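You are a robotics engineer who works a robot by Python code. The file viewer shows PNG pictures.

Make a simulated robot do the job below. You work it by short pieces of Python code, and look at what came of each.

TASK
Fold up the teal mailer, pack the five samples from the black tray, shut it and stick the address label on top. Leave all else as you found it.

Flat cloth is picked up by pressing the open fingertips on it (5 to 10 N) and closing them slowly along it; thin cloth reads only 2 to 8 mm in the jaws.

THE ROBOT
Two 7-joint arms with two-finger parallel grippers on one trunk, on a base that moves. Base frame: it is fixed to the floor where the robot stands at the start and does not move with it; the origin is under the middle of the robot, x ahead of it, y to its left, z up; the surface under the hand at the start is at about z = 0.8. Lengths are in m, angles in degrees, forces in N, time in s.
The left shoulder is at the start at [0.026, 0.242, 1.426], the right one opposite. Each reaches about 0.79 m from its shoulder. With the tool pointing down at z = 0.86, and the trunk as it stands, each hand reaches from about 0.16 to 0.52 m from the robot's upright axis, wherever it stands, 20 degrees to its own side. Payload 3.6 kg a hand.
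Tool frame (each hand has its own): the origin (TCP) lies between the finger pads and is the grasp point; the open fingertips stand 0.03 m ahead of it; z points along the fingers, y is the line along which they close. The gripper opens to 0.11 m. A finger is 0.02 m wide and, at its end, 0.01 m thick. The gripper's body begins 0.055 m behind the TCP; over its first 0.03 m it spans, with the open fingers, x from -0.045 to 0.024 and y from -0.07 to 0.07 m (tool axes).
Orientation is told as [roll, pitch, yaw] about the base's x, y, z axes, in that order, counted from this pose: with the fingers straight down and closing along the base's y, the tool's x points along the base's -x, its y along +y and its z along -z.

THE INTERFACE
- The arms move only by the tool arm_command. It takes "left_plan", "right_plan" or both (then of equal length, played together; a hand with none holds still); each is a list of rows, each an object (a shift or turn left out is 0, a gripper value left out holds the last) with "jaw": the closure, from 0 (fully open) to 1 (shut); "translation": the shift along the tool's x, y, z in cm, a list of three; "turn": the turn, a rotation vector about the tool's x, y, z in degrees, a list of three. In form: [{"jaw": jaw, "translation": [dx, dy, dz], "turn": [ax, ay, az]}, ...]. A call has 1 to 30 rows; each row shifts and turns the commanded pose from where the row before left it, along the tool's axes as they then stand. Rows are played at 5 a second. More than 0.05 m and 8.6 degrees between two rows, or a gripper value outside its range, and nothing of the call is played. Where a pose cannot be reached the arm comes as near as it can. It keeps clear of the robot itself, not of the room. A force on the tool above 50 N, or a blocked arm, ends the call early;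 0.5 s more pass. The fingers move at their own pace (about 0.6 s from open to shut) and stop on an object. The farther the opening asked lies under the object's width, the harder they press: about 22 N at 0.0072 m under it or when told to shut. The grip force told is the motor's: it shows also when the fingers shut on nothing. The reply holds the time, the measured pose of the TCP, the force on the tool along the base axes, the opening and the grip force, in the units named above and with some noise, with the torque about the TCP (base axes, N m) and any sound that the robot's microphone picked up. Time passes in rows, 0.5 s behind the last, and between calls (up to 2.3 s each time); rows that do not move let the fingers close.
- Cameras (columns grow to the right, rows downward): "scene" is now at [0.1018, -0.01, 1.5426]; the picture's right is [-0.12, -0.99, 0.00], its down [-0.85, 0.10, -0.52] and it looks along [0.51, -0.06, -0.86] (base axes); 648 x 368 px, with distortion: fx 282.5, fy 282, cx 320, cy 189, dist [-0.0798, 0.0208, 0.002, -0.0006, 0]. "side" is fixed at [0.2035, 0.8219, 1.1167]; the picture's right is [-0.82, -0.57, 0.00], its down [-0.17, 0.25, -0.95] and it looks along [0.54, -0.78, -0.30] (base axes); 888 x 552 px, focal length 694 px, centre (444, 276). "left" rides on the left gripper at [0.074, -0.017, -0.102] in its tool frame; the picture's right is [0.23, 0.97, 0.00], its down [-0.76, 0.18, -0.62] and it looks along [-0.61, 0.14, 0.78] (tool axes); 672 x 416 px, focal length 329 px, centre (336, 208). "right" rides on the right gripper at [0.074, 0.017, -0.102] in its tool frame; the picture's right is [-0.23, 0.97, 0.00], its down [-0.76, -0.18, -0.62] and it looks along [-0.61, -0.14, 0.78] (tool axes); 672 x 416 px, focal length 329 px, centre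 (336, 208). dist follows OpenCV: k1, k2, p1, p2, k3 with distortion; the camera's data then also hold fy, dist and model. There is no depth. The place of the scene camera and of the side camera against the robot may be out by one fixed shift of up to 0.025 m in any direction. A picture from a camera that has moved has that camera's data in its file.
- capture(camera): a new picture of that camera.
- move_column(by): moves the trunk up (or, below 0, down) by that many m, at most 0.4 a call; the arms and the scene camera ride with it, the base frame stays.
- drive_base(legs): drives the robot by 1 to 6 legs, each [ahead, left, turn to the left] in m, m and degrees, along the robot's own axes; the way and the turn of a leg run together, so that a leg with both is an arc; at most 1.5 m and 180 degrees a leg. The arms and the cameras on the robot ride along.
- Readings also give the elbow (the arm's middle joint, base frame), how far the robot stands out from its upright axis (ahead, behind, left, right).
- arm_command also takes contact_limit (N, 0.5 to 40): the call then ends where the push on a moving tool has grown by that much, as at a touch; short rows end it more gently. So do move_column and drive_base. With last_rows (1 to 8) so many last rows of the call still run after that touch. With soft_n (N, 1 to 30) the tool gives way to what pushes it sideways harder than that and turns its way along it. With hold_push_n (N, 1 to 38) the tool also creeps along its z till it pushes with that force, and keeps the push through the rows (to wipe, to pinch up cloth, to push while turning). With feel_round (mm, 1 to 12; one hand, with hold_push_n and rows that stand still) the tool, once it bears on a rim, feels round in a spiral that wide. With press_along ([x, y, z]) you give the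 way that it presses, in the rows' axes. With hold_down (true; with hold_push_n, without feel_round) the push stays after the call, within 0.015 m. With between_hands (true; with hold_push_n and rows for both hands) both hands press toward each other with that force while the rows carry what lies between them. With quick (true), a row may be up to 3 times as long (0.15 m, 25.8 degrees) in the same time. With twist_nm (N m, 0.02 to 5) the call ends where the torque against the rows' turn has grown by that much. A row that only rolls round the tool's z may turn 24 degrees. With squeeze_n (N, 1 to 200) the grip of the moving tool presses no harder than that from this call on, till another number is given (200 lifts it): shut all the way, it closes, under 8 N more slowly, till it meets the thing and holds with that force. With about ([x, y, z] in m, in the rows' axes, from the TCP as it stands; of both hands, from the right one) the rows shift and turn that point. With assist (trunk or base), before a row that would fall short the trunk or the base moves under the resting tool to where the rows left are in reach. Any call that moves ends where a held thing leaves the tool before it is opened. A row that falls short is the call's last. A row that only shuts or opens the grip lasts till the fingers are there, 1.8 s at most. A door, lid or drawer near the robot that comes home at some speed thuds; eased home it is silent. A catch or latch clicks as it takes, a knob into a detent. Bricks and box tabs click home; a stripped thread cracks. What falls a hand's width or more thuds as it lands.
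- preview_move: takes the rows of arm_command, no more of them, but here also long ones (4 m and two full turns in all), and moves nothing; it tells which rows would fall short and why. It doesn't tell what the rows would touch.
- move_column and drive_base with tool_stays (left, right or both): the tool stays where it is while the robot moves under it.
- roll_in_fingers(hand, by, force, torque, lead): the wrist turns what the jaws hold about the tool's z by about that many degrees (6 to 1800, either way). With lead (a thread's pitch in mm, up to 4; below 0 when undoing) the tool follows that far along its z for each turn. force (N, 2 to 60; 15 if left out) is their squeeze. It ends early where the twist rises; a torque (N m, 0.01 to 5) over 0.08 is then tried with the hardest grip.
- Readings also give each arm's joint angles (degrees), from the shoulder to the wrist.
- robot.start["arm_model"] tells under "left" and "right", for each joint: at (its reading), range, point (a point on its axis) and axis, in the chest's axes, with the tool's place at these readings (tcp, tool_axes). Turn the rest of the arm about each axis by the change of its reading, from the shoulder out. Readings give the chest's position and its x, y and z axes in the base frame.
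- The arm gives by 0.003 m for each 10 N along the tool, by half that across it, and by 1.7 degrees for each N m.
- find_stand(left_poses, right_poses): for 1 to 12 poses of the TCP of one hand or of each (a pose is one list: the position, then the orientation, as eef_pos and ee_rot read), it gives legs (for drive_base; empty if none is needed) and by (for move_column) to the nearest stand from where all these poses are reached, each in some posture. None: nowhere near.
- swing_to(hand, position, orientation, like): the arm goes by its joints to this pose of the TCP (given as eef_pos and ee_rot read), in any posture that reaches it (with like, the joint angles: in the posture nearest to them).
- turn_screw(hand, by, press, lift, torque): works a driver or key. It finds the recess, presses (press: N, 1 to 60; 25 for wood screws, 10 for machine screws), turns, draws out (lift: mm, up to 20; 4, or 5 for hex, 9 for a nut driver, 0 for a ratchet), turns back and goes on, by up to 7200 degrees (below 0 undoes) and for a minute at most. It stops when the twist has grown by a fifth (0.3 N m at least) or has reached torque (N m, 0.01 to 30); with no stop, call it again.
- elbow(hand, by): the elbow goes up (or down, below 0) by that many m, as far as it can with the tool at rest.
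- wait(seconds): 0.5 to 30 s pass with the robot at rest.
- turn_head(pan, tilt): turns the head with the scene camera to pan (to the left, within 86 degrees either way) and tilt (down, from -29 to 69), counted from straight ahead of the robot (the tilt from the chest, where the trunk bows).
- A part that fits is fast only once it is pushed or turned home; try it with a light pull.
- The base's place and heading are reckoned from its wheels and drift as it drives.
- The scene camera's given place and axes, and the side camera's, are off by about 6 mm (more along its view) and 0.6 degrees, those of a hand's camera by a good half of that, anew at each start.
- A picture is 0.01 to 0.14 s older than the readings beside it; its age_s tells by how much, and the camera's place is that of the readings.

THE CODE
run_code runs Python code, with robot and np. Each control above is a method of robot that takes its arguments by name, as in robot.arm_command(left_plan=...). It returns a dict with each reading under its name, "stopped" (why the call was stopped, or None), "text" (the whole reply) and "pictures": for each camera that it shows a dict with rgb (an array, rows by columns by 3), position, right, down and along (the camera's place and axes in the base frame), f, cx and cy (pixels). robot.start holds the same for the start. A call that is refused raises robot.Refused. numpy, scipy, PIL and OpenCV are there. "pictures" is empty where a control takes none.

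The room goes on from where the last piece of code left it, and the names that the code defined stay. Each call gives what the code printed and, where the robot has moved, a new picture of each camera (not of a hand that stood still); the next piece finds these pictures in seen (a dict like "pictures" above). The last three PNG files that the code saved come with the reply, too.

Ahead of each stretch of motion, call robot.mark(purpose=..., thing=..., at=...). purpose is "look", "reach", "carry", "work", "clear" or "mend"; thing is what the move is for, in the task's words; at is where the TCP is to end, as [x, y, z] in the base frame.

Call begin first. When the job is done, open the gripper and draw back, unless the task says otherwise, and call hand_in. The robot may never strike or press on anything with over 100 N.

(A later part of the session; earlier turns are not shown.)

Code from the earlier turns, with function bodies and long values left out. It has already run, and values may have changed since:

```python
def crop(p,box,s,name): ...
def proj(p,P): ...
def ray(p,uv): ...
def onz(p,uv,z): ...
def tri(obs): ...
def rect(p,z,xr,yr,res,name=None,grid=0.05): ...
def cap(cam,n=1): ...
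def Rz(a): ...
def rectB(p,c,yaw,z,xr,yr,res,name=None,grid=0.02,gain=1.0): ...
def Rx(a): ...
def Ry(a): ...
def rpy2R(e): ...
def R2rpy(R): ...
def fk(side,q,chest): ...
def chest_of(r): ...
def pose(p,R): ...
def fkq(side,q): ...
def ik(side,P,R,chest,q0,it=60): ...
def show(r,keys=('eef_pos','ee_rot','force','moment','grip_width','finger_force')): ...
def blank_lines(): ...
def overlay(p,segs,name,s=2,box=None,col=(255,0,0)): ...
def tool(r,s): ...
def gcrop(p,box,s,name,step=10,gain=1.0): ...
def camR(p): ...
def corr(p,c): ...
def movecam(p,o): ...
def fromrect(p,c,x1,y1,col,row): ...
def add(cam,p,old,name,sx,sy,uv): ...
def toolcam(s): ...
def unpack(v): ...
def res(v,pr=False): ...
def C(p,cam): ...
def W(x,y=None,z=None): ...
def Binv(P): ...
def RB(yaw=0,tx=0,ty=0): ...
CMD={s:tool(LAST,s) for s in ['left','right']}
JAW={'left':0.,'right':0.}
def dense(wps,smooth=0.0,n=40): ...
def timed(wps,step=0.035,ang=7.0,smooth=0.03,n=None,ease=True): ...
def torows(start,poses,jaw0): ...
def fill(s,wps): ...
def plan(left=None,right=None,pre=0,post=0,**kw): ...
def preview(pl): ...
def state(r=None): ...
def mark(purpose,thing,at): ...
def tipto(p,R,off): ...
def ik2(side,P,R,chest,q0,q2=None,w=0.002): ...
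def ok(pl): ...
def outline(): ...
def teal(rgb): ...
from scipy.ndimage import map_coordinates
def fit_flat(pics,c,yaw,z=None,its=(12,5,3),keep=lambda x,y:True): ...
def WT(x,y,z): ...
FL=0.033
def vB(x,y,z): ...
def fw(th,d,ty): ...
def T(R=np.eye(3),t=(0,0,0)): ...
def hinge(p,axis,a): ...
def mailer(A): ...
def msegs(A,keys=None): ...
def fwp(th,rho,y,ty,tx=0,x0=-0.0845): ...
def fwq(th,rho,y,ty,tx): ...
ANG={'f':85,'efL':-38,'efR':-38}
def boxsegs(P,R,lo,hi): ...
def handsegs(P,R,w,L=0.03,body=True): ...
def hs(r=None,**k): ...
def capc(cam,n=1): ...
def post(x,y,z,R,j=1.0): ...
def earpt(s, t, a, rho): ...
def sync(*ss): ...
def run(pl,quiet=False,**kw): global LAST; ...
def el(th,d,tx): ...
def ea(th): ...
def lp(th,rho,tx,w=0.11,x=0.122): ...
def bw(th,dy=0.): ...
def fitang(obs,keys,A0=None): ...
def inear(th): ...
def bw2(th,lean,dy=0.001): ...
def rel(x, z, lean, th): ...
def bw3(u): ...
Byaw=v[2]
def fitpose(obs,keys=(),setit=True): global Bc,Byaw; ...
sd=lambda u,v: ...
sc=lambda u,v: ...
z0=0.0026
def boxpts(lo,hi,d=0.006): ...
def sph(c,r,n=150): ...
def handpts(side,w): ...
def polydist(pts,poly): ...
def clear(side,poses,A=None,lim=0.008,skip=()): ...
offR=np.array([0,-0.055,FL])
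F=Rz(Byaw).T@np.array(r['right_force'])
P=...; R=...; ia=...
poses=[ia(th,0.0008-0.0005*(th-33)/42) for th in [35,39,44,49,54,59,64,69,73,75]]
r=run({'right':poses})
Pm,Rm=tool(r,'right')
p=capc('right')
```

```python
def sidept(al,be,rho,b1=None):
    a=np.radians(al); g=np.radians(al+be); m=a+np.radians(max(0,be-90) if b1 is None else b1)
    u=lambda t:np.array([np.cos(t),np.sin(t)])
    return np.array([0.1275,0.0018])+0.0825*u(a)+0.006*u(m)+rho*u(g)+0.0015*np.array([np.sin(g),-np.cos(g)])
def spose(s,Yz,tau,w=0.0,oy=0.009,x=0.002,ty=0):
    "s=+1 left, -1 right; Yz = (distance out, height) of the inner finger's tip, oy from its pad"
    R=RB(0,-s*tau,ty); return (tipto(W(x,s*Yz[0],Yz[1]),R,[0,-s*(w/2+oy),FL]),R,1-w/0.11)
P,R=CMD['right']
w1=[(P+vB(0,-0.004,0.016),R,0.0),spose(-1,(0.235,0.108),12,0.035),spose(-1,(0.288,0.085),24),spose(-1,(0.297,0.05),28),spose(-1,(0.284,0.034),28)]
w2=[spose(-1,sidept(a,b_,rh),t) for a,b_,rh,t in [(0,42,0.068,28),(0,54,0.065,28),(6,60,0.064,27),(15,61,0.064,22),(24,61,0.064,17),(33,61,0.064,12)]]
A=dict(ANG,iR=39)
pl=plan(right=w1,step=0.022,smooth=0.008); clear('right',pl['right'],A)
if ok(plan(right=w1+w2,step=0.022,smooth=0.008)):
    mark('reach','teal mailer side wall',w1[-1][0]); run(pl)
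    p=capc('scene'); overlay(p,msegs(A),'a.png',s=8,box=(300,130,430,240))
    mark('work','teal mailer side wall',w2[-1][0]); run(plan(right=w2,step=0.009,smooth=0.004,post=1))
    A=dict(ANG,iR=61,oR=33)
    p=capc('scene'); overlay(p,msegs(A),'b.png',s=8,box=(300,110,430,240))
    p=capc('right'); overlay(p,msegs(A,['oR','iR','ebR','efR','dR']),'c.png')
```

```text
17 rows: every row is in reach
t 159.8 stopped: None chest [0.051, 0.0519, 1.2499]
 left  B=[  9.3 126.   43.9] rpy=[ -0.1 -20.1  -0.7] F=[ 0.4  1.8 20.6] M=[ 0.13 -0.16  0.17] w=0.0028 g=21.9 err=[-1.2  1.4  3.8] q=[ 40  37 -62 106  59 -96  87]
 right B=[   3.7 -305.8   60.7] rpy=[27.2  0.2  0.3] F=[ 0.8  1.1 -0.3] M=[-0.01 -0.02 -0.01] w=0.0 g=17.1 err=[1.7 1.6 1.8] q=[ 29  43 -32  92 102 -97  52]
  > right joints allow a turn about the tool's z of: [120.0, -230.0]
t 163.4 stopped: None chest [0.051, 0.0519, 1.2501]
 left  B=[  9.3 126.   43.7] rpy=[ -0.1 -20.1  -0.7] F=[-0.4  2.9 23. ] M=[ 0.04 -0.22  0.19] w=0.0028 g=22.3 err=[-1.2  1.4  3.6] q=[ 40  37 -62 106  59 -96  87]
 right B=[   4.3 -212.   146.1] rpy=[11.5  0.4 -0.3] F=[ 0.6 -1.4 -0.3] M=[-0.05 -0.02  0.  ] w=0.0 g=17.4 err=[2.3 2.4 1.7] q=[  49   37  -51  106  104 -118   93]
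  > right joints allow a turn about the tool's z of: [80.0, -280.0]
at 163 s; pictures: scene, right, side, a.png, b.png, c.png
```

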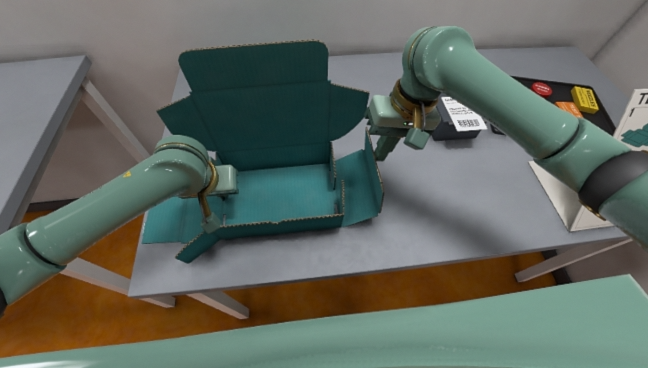

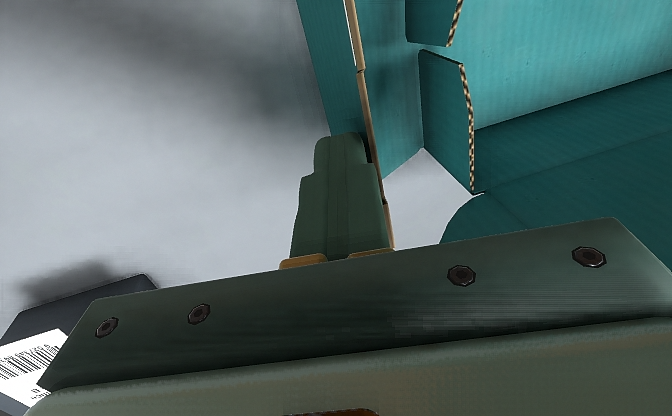

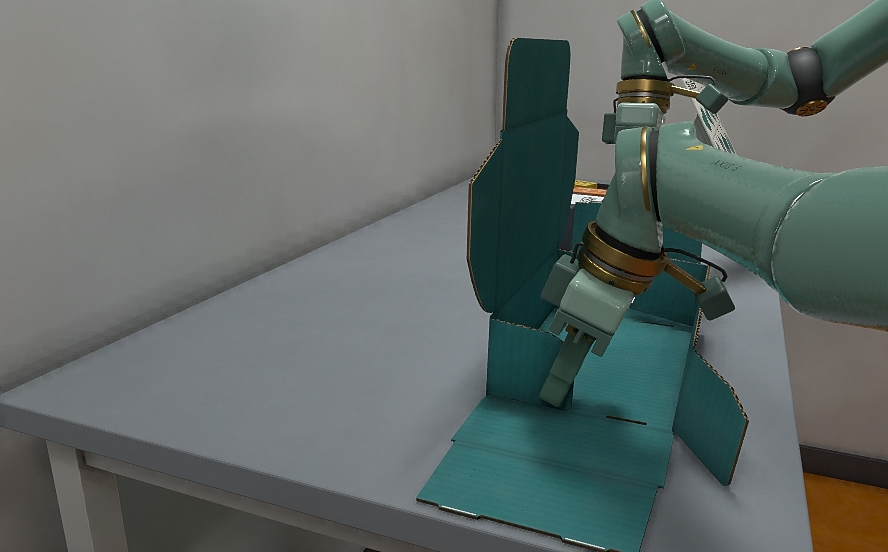

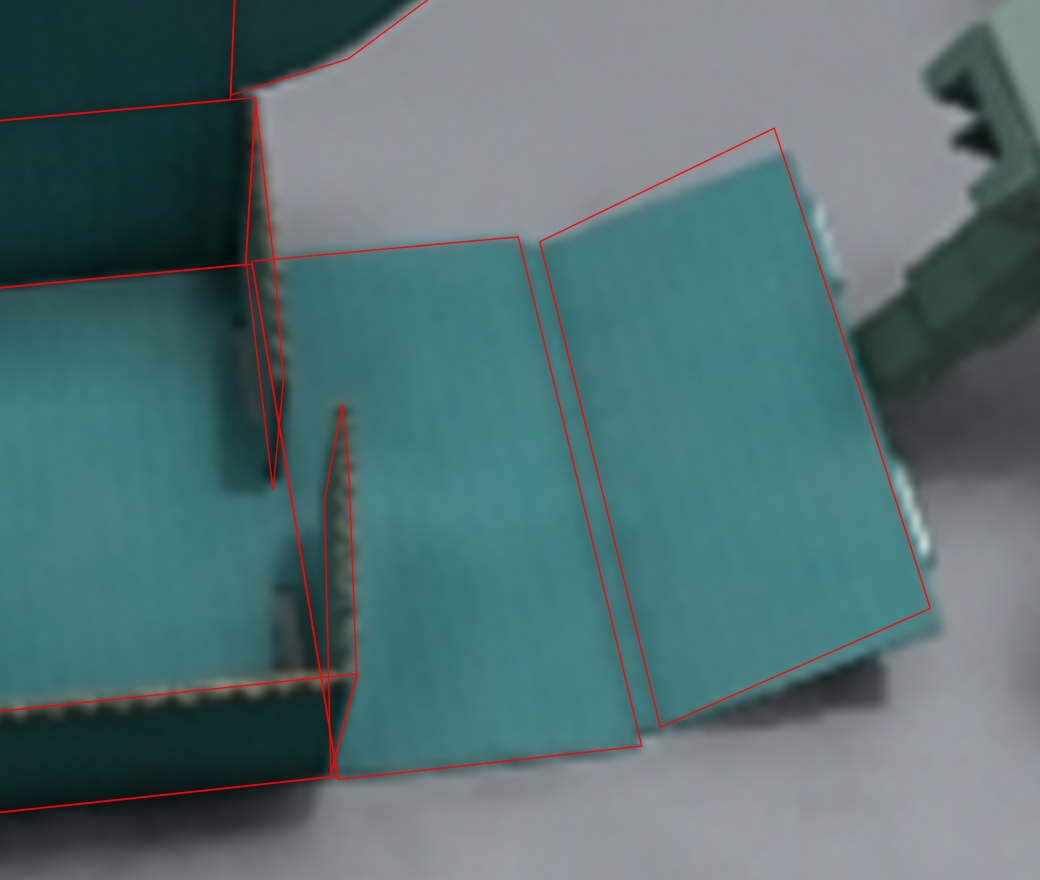

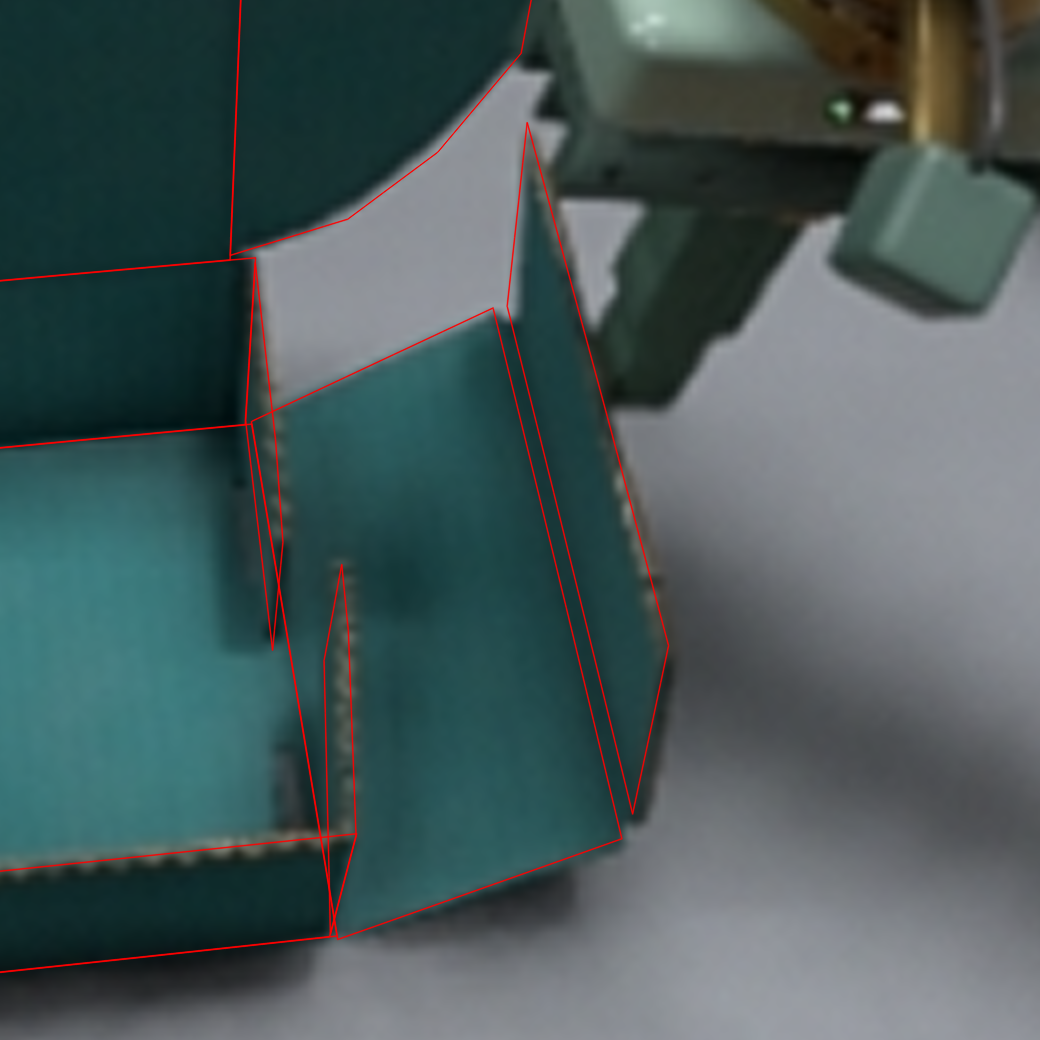

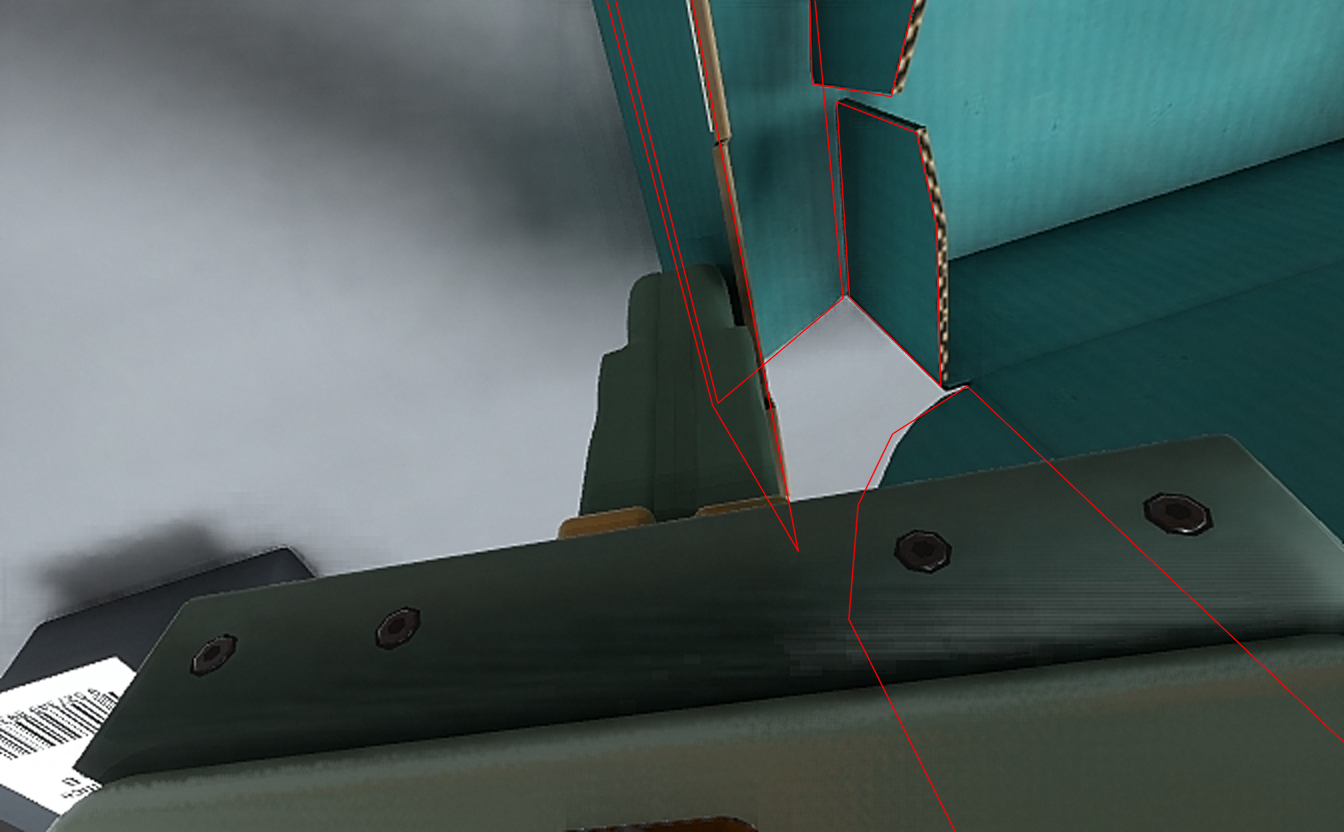

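```python
def lidangle(p):
    "angle of back wall from the lid's top edge in the side picture"
    best=None; t=teal(p['rgb'])
    sc=[]
    for b_ in np.arange(78,96,0.25):
        m=mailer(dict(ANG,b=b_,lid=-0.8)); a,c=m['tuck'][5],m['tuck'][4]
        uv=proj(p,[W(a+(c-a)*u) for u in np.linspace(0.1,0.9,12)])
        g=p['rgb'].astype(float).sum(2)
        sc.append(((map_coordinates(g,[uv[:,1]-.5,uv[:,0]-.5-3.5],order=1)-map_coordinates(g,[uv[:,1]-.5,uv[:,0]-.5-0.5],order=1)).mean(),b_))
    return max(sc)[1]
print('back wall',lidangle(capc('side')))
sync('left'); P,R=CMD['left']
Rn=Rz(Byaw)@Ry(3.5)@Rz(-Byaw)@R
mark('work','teal mailer back wall',P+vB(0.002,0,0.0095))
r=run(plan(left=[(P+vB(0.0025,0,0.0098),Rn)],step=0.003,smooth=0,post=2))
print('back wall',lidangle(capc('side')))
```

```text
back wall 92.0
t 164.9 stopped: None chest [0.0527, 0.0533, 1.2494]
 left  B=[ 13.5 124.9  45.8] rpy=[ -0.  -16.1  -0.9] F=[-1.9  1.7  5.3] M=[ 0.02 -0.05  0.1 ] w=0.0028 g=21.6 err=[ 0.5 -0.6 -1.2] q=[ 42  36 -62 104  65 -99  86]
 right B=[   4.5 -212.2  145.9] rpy=[11.5  0.5 -0.2] F=[-0.6 -1.3 -0.2] M=[-0.02 -0.01  0.  ] w=0.0 g=17.9 err=[2.5 2.2 1.5] q=[  49   37  -51  106  104 -118   93]
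  > left joints allow a turn about the tool's z of: [270.0, -120.0]
back wall 89.0
at 165 s; pictures: scene, left, side
```

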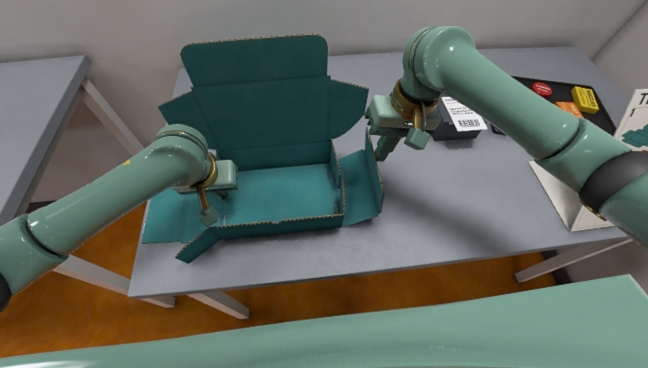

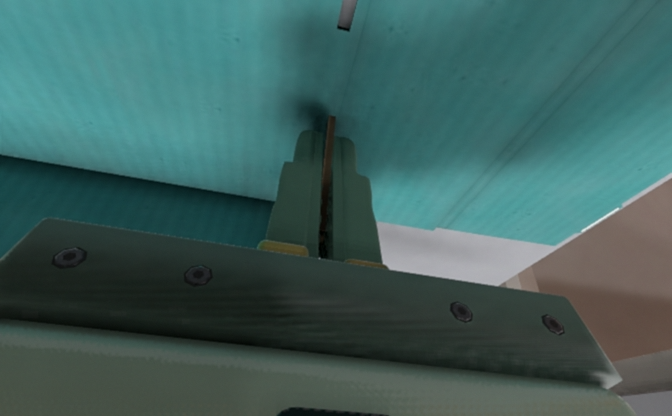

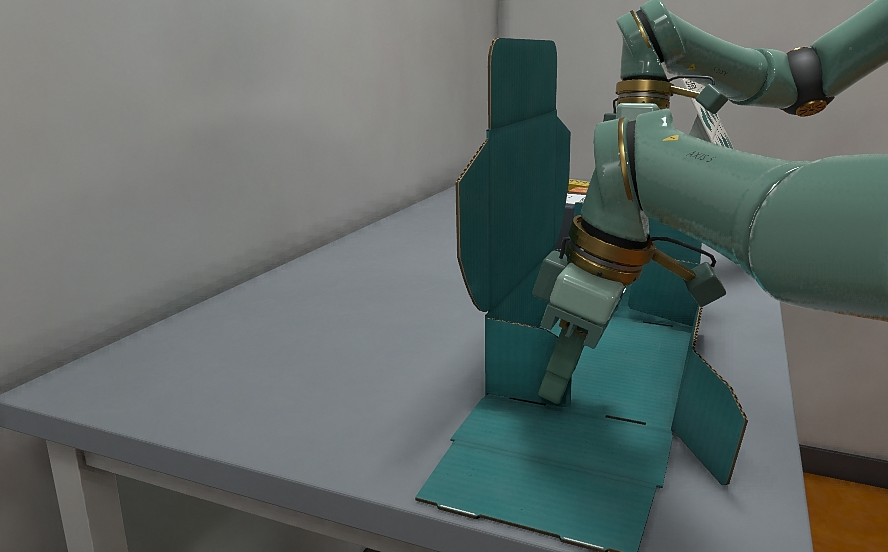

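```python
ANG.update(b=89,lid=-0.8,ebR=87)
CMD['right']=(CMD['right'][0]+vB(0.002,0.002,0.0015),CMD['right'][1])
w3=[spose(-1,sidept(a,b_,rh),t) for a,b_,rh,t in [(43,61,0.064,8),(53,61,0.064,5),(63,61,0.064,2),(73,61,0.064,0),(82,61,0.064,0),(89,63,0.064,0)]]
pl=plan(right=w3,step=0.011,smooth=0.004,post=1)
if ok(pl):
    mark('work','teal mailer side wall',w3[-1][0]); run(pl)
    A=dict(ANG,iR=63,oR=89,efR=90,ebR=90)
    p=capc('scene'); overlay(p,msegs(A),'b.png',s=8,box=(270,110,400,240))
    p=capc('right'); overlay(p,msegs(A,['oR','iR','ebR','efR','dR','f']),'c.png')
```

```text
15 rows: every row is in reach
t 169.0 stopped: None chest [0.0527, 0.0533, 1.2496]
 left  B=[ 13.7 124.5  45.6] rpy=[  0.  -16.1  -1.1] F=[-2.   1.4  5.3] M=[ 0.1  -0.15  0.05] w=0.0028 g=22.1 err=[ 0.7 -1.  -1.4] q=[ 42  36 -62 104  65 -99  86]
 right B=[  1.6 -82.  152.9] rpy=[-0.4  0.5 -0.1] F=[ 1.4 -0.5 -0.9] M=[ 0.04 -0.03 -0.01] w=0.0 g=18.0 err=[-0.4  0.3 -1.8] q=[  64   14  -70   94  106 -128  117]
  > right joints allow a turn about the tool's z of: [60.0, -300.0]
at 169 s; pictures: scene, right, side, b.png, c.png
```

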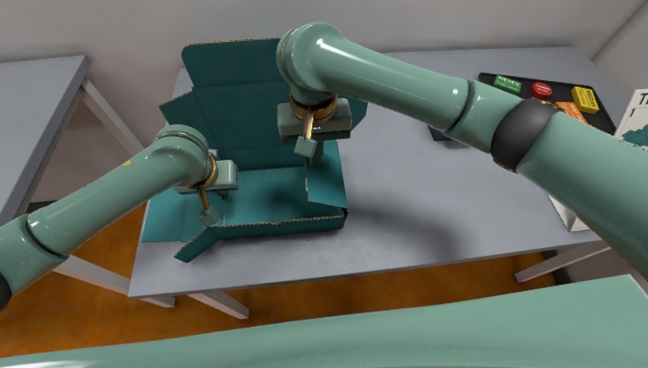

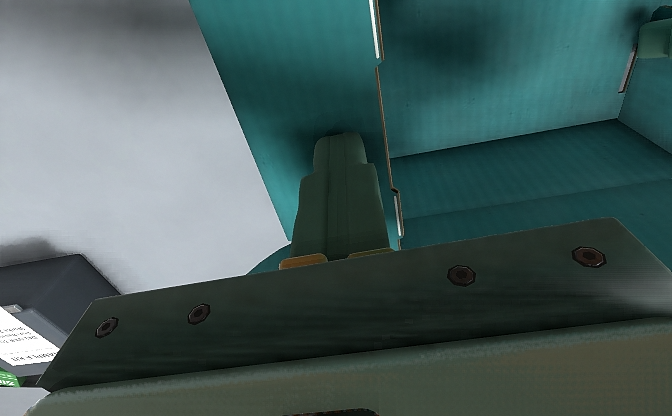

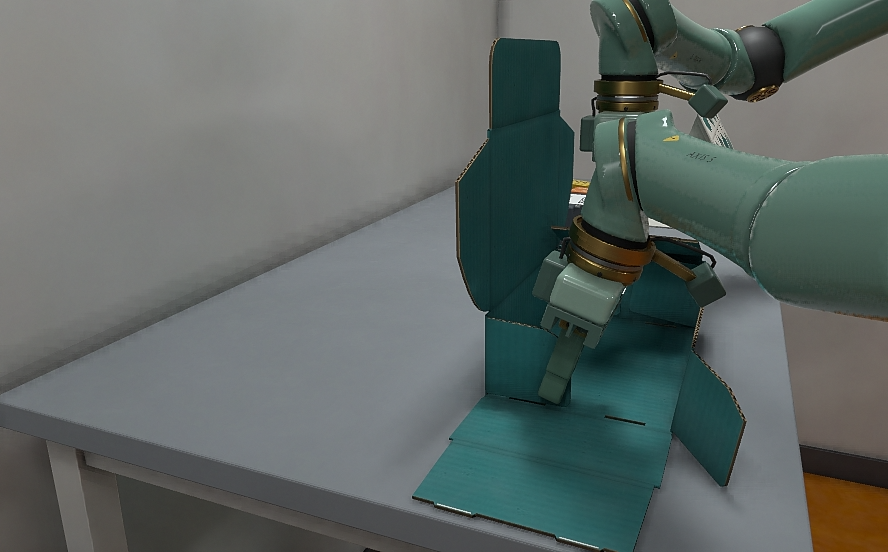

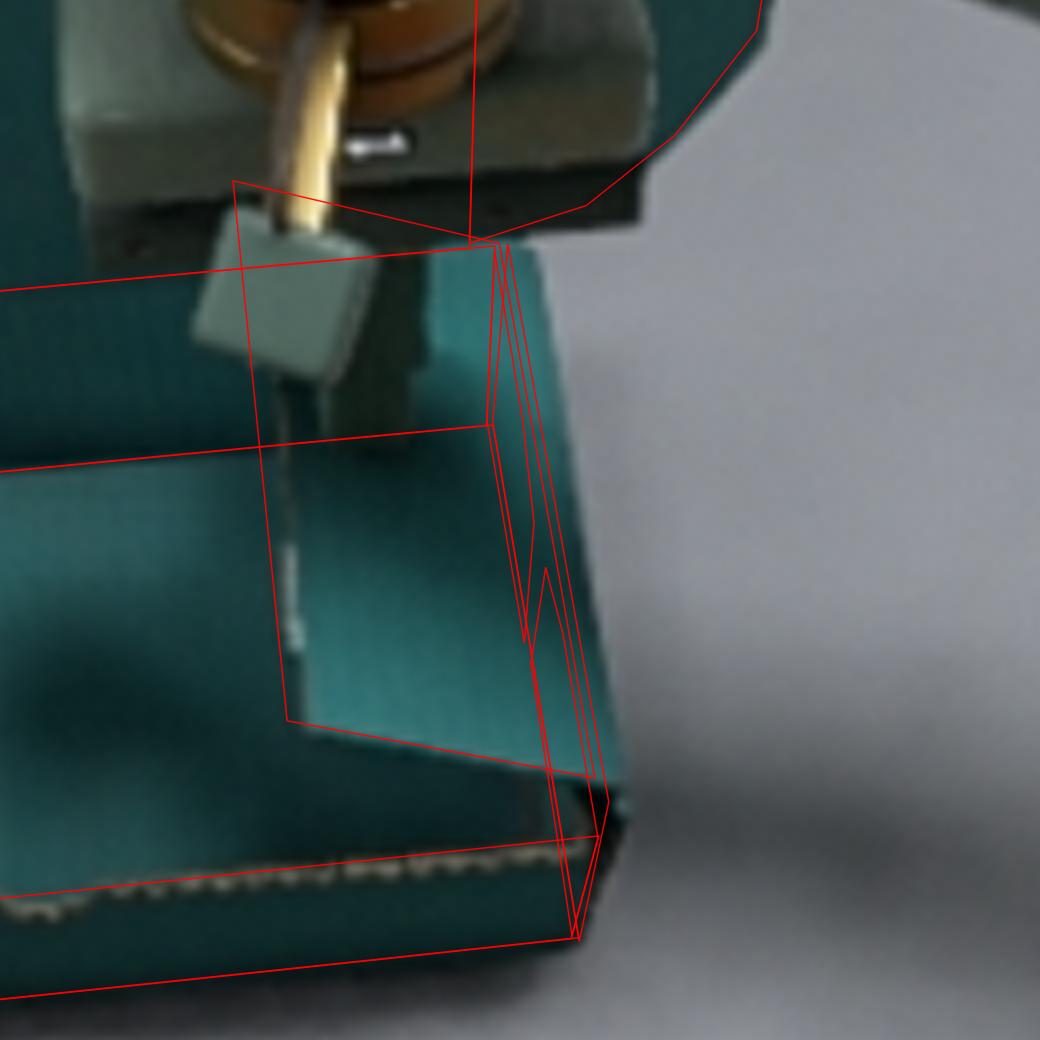

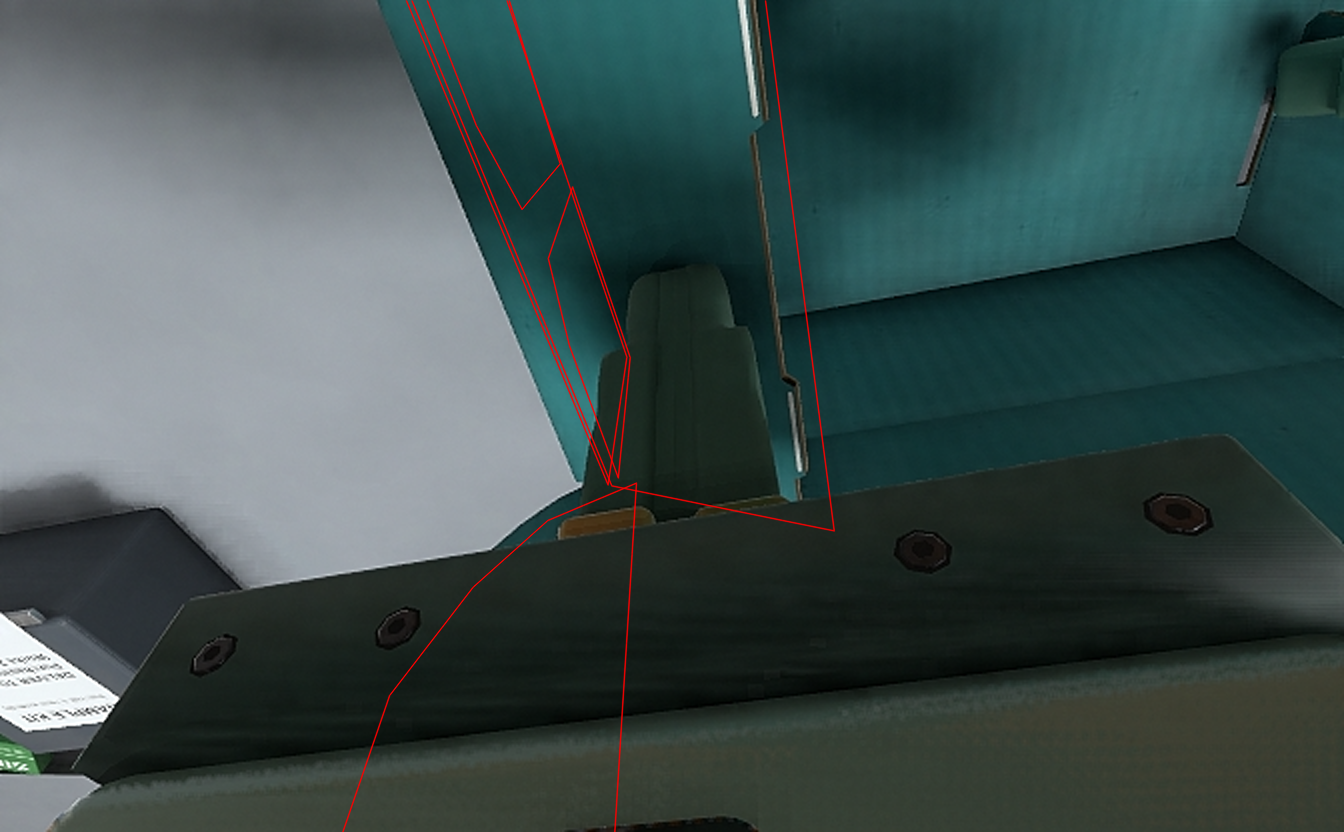

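```python
A13={k:capc(k,3) for k in ['scene','side','right']}
gcrop(A13['side'],(400,300,760,552),3.6,'a.png',20,1.5)
gcrop(A13['scene'],(130,130,370,280),5.5,'b.png',10,1.6)
```

```text
at 169 s; pictures: a.png, b.png
```

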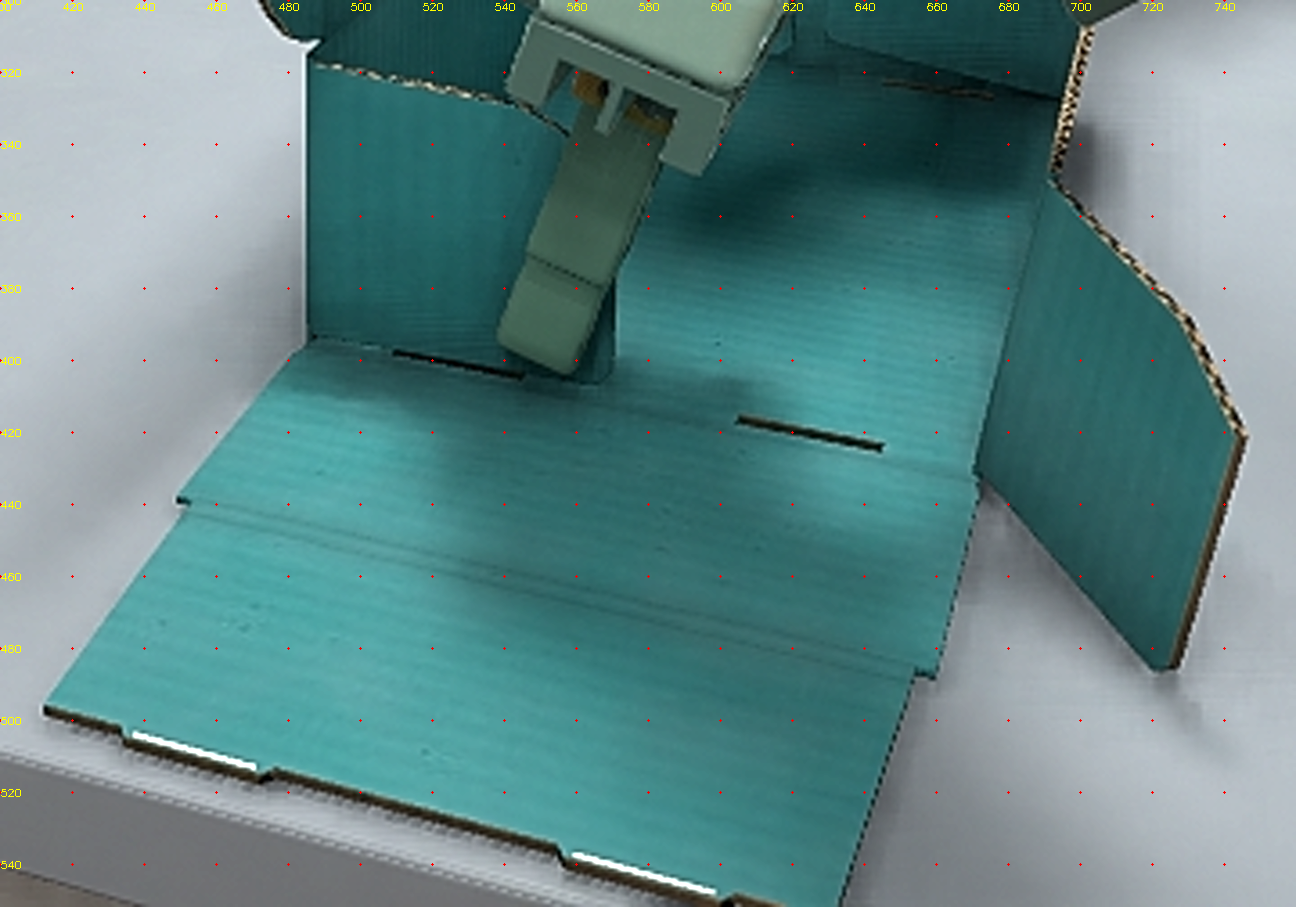

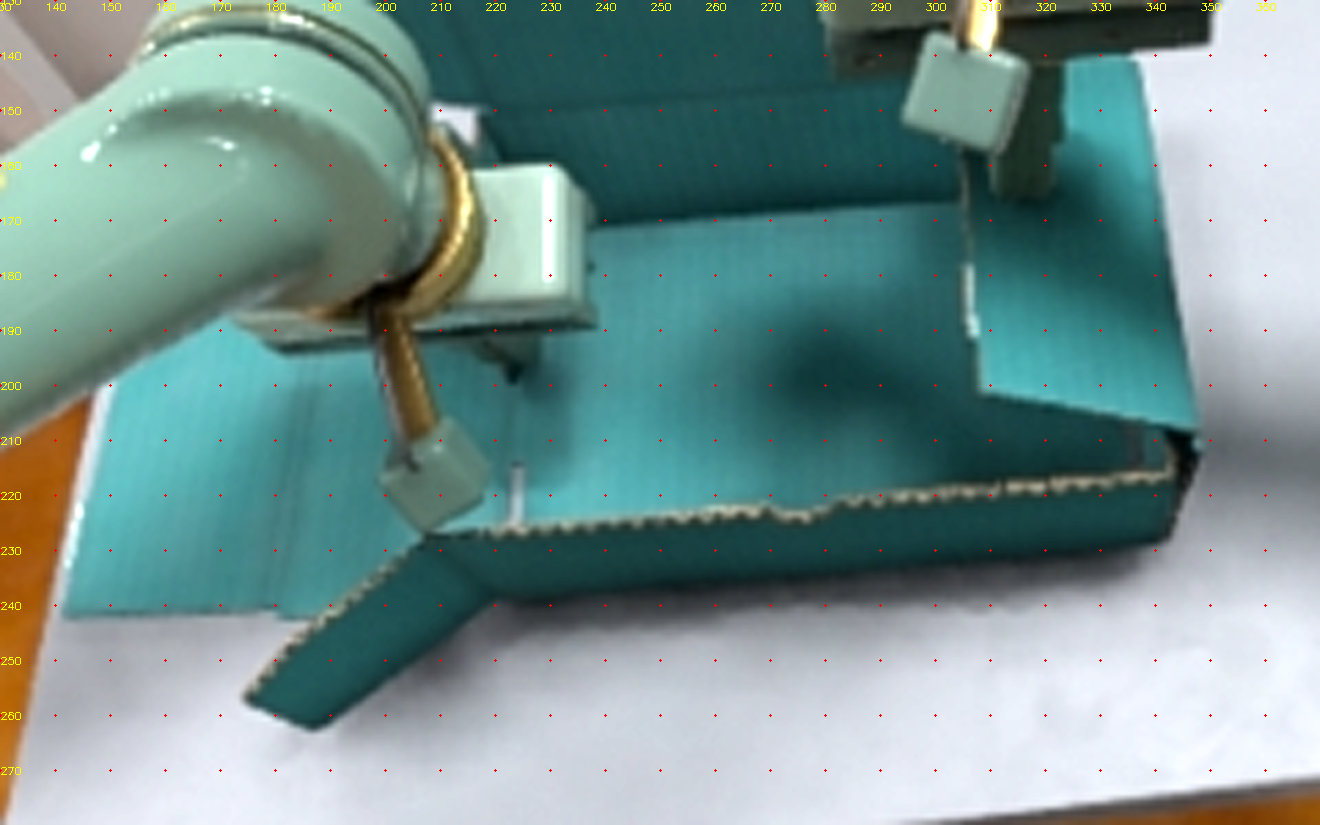

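```python
sd=lambda u,v:(400+u/3.6,300+v/3.6); sc=lambda u,v:(130+u/5.5,130+v/5.5)
ANG.update(oR=85,iR=66,efR=90,ebR=90)
a,b_=A13['side'],A13['scene']
fitpose([(a,(.0785,.2951,z0),sd(45,704)),(a,(.0855,.2103,z0),sd(177,495)),(a,(-.0855,.2103,z0),sd(936,672)),(a,(-.0445,.1215,z0),sd(810,433)),(a,(-.0445,-.1215,z0),sd(938,89)),(a,('f',2),sd(1056,178)),
 (b_,(-.0785,.2951,z0),sc(65,616)),(b_,('f',1),sc(1170,472)),(b_,('f',2),sc(425,533)),(b_,('iR',1),sc(982,390)),(b_,('oR',1),sc(1199,440)),(b_,('iR',3),sc(1135,56)),(b_,(-.0845,-.1275,0.001),sc(1167,540))],['f','oR','iR'])
state()
overlay(A13['right'],msegs(ANG,['oR','iR','floor','b','dR','f']),'c.png')
```

```text
pose [ 0.4373  0.1811 10.3759] shift [-0.0011  0.0001] {'f': np.float64(83.2), 'oR': np.float64(84.3), 'iR': np.float64(68.1)} [ 0.6  0.7  0.5  0.4 -0.8 -0.3 -0.7 -0.1 -0.8  0.4 -0.6 -0.6  0.2  0.2  0.9  0.6  0.3  1.  -0.1 -0.2  0.5  1.4 -0.3  0.9 -1.   0.4]
t 169.0 stopped: None chest [0.0527, 0.0533, 1.2496]
 left  B=[ 12.3 124.7  45.6] rpy=[  0.  -16.1   0.1] F=[-2.   1.4  5.3] M=[ 0.1  -0.15  0.05] w=0.0028 g=22.1 err=[ 0.7 -1.  -1.4] q=[ 42  36 -62 104  65 -99  86]
 right B=[  4.4 -82.  152.9] rpy=[-0.4  0.5  1.1] F=[ 1.4 -0.5 -0.9] M=[ 0.04 -0.03 -0.01] w=0.0 g=18.0 err=[-0.4  0.3 -1.8] q=[  64   14  -70   94  106 -128  117]
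  > right joints allow a turn about the tool's z of: [60.0, -300.0]
at 169 s; pictures: c.png
```

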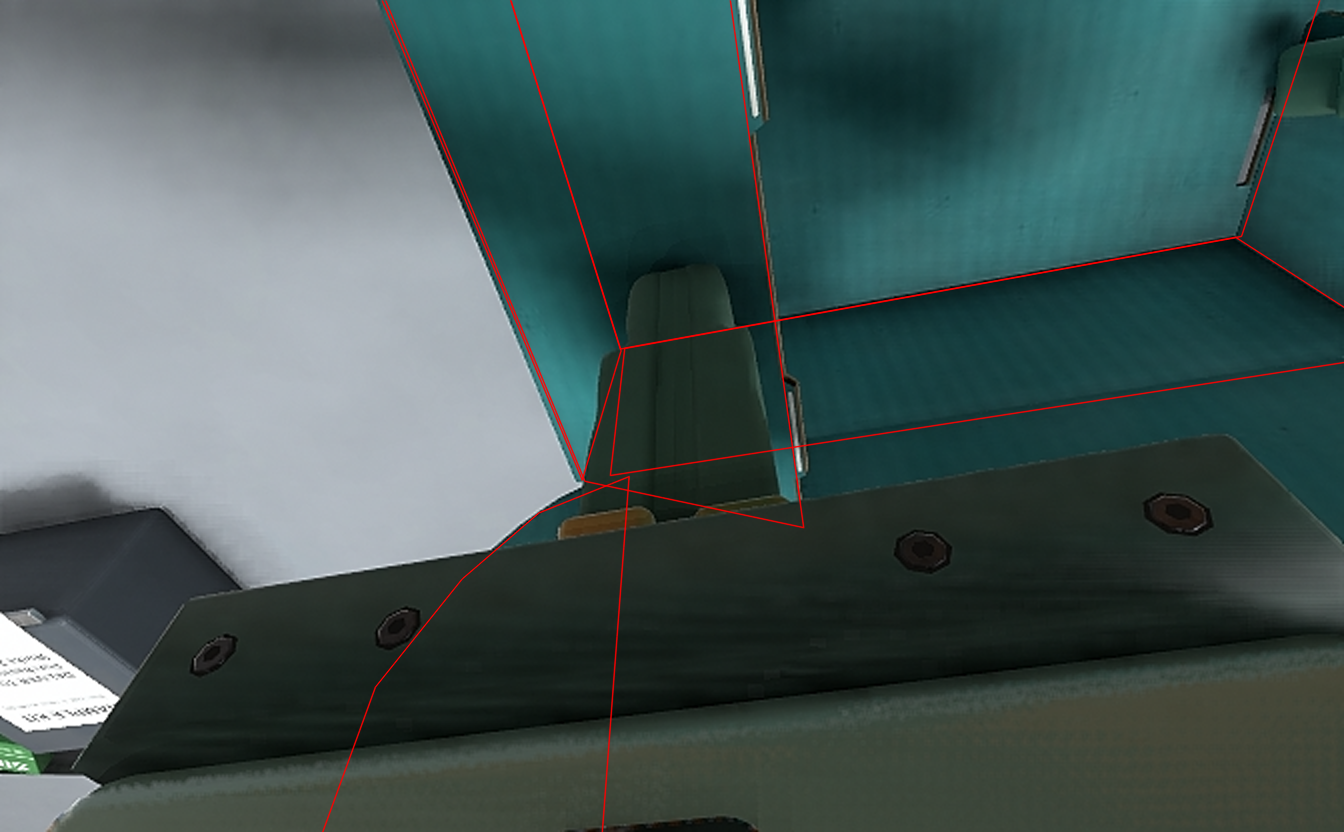

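```python
def roll(s,gam,w,rho=0.069,x=0.003,al=90.5):
    b1=np.clip((gam-160)/110,0,1)*90
    oy=0.009*np.clip((183-gam)/6,0,1); 
    return spose(s,sidept(al,gam-al,rho-0.009+oy,b1),0,w,oy,x)
def lagjaw(poses,j0,n=1):
    js=[j0]*n+[p[2] for p in poses]; poses=poses+[poses[-1]]*n
    return [(p[0],p[1],j) for p,j in zip(poses,js)]
P,R=CMD['right']
poses=[roll(-1,154+11*u,0.085*np.clip((u-0.05)/0.95,0,1),al=86+4.5*min(1,2.5*u)) for u in np.linspace(0.05,1,13)]+[roll(-1,g,0.088) for g in [170,176,183,190]]
poses=lagjaw(poses,1.0)
print(Binv(P),Binv(poses[0][0]),Binv(poses[-1][0]))
clear('right',poses,dict(ANG,oR=90,iR=100),skip=('iR',))
if ok({'right':poses}):
    mark('work','teal mailer side wall',poses[-1][0]); run({'right':poses})
    A=dict(ANG,iR=100,oR=90)
    p=capc('right'); overlay(p,msegs(A,['oR','iR','f']),'c.png')
    p=capc('scene'); gcrop(p,(270,120,400,240),8,'b.png',10,1.6)
```

```text
[ 0.0048 -0.0822  0.1547] [ 0.003  -0.0801  0.1541] [ 0.003  -0.1089  0.1138]
18 rows: every row is in reach
t 172.8 stopped: None chest [0.0507, 0.0506, 1.2504]
 left  B=[ 12.4 124.8  45.6] rpy=[  0.  -16.1   0.1] F=[-0.   0.3  5.9] M=[ 0.11 -0.17  0.02] w=0.0028 g=22.1 err=[ 0.8 -1.  -1.4] q=[ 42  36 -62 104  65 -98  86]
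 right B=[   2.1 -110.5  112.2] rpy=[-0.4  0.2 -0.2] F=[ 1.1 -0.2  1.6] M=[ 0.09 -0.07 -0.03] w=0.0883 g=0.1 err=[-0.9 -1.6 -1.6] q=[  57   18  -67   95   98 -125  111]
  > right joints allow a turn about the tool's z of: [60.0, -290.0]
at 173 s; pictures: scene, right, side, c.png, b.png
```

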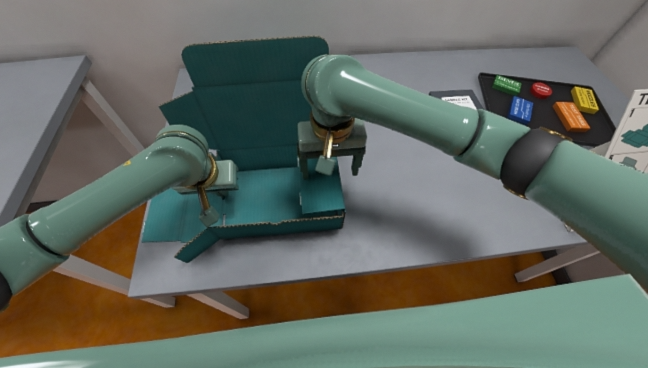

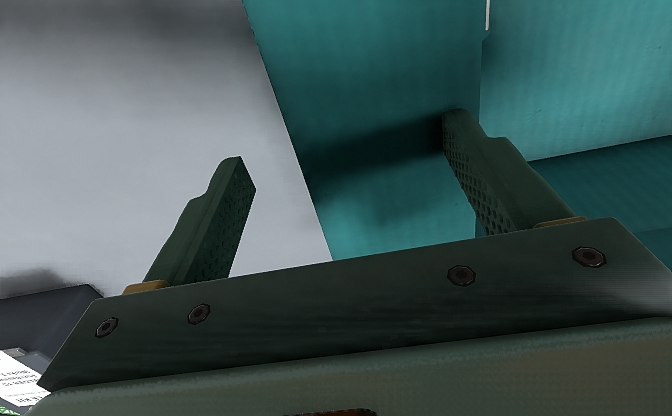

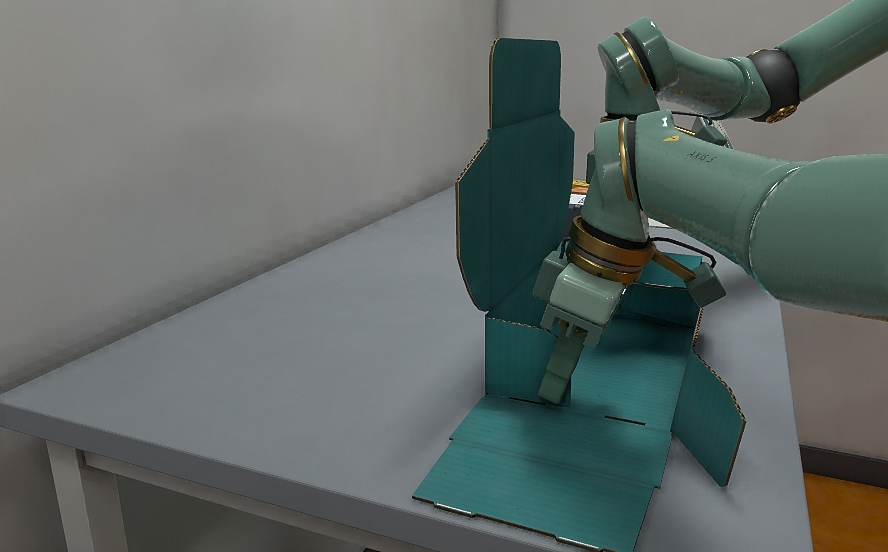

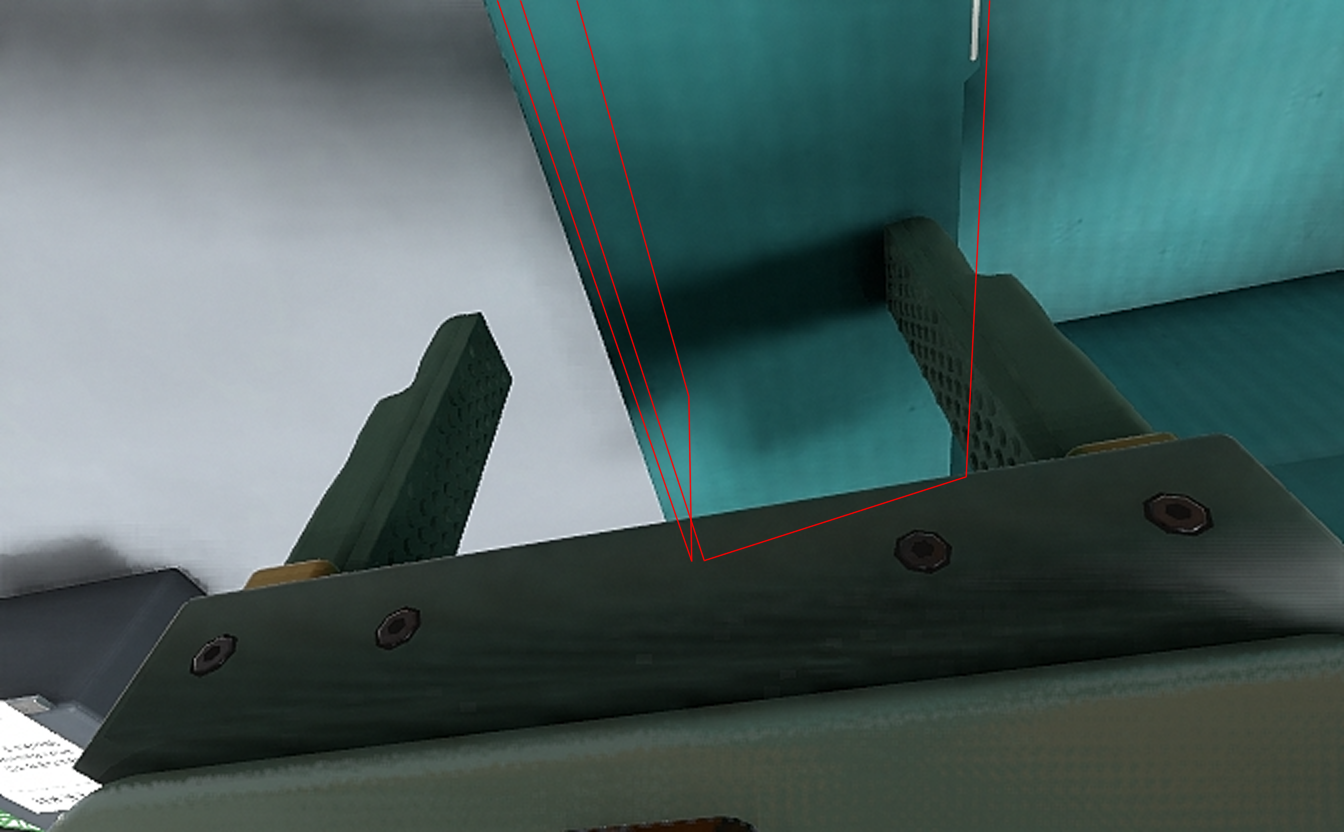

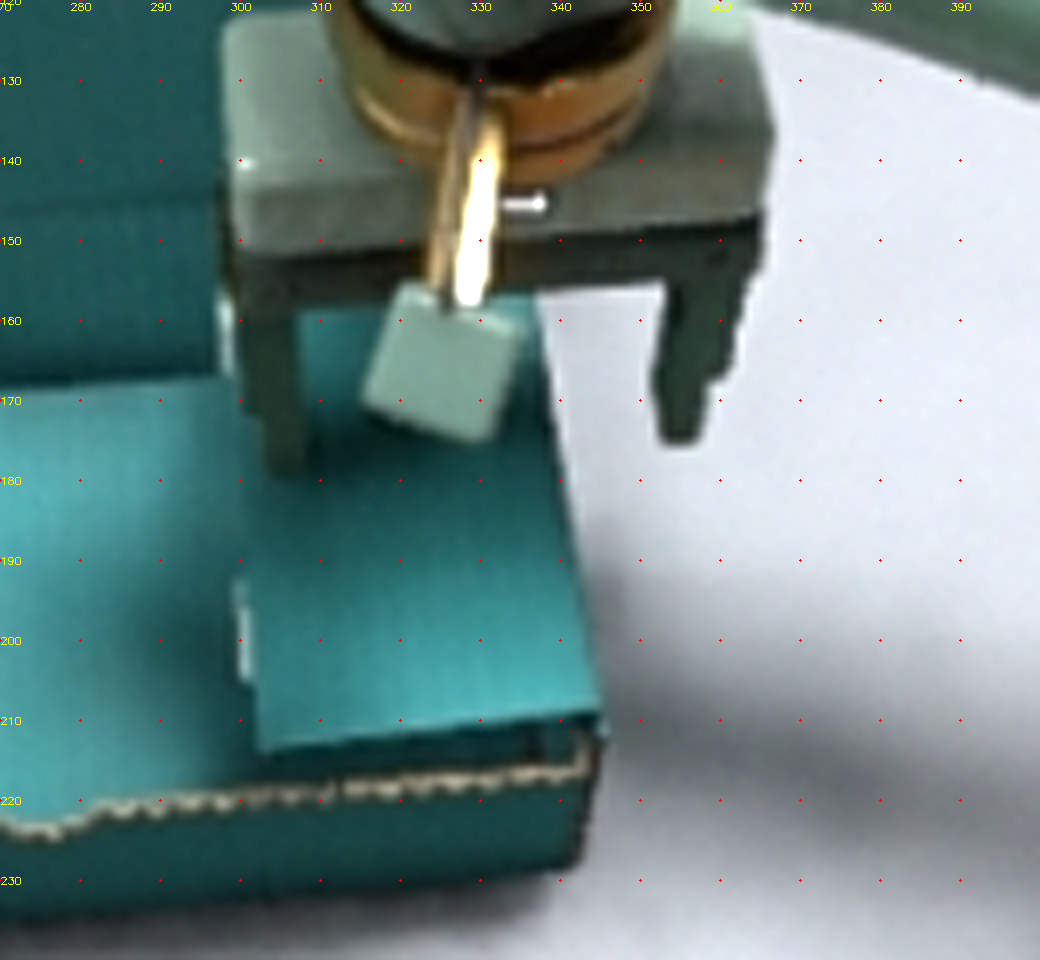

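```python
def roll2(s,gam,Yout,rho=0.061,x=0.003):
    b1=np.clip((gam-195)/70,0,1)*90
    Yz=sidept(90,gam-90,rho,b1); w=Yout-Yz[0]
    return spose(s,Yz,0,w,0.0,x)
gs=[194,200,206,212,218,224,230,235,240,245,250,254]
Yo=np.interp(gs,[190,210,230,250],[0.154,0.146,0.138,0.134])
poses=lagjaw([roll2(-1,g,y) for g,y in zip(gs,Yo)],JAW['right'])
print([round(0.11*(1-p[2]),3) for p in poses],Binv(poses[-1][0]))
if ok({'right':poses}):
    mark('work','teal mailer side wall',poses[-1][0]); run({'right':poses})
    A=dict(ANG,iR=164,oR=90)
    p=capc('right'); overlay(p,msegs(A,['oR','iR','f']),'c.png')
    p=capc('scene'); gcrop(p,(270,120,400,240),8,'b.png',10,1.6)
```

```text
[0.088, np.float64(0.084), np.float64(0.081), np.float64(0.077), np.float64(0.072), np.float64(0.067), np.float64(0.061), np.float64(0.055), np.float64(0.05), np.float64(0.045), np.float64(0.04), np.float64(0.034), np.float64(0.031)] [ 0.003  -0.1187  0.0605]
13 rows: every row is in reach
t 176.3 stopped: None chest [0.0508, 0.0507, 1.2503]
 left  B=[ 10.5 123.4  47.5] rpy=[ -0.1 -16.2  -0.3] F=[-2.  -2.4  4.7] M=[ 0.08 -0.22 -0.19] w=0.0028 g=22.2 err=[-1.  -2.3  0.5] q=[ 42  36 -62 104  65 -98  86]
 right B=[   1.6 -118.6   58.7] rpy=[-0.5  0.6 -0.2] F=[1.2 3.2 1.3] M=[ 0.12 -0.05  0.  ] w=0.0314 g=1.6 err=[-1.4  0.1 -1.8] q=[  51   18  -67   89   87 -117  102]
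  > right joints allow a turn about the tool's z of: [70.0, -270.0]
at 176 s; pictures: scene, right, side, c.png, b.png
```

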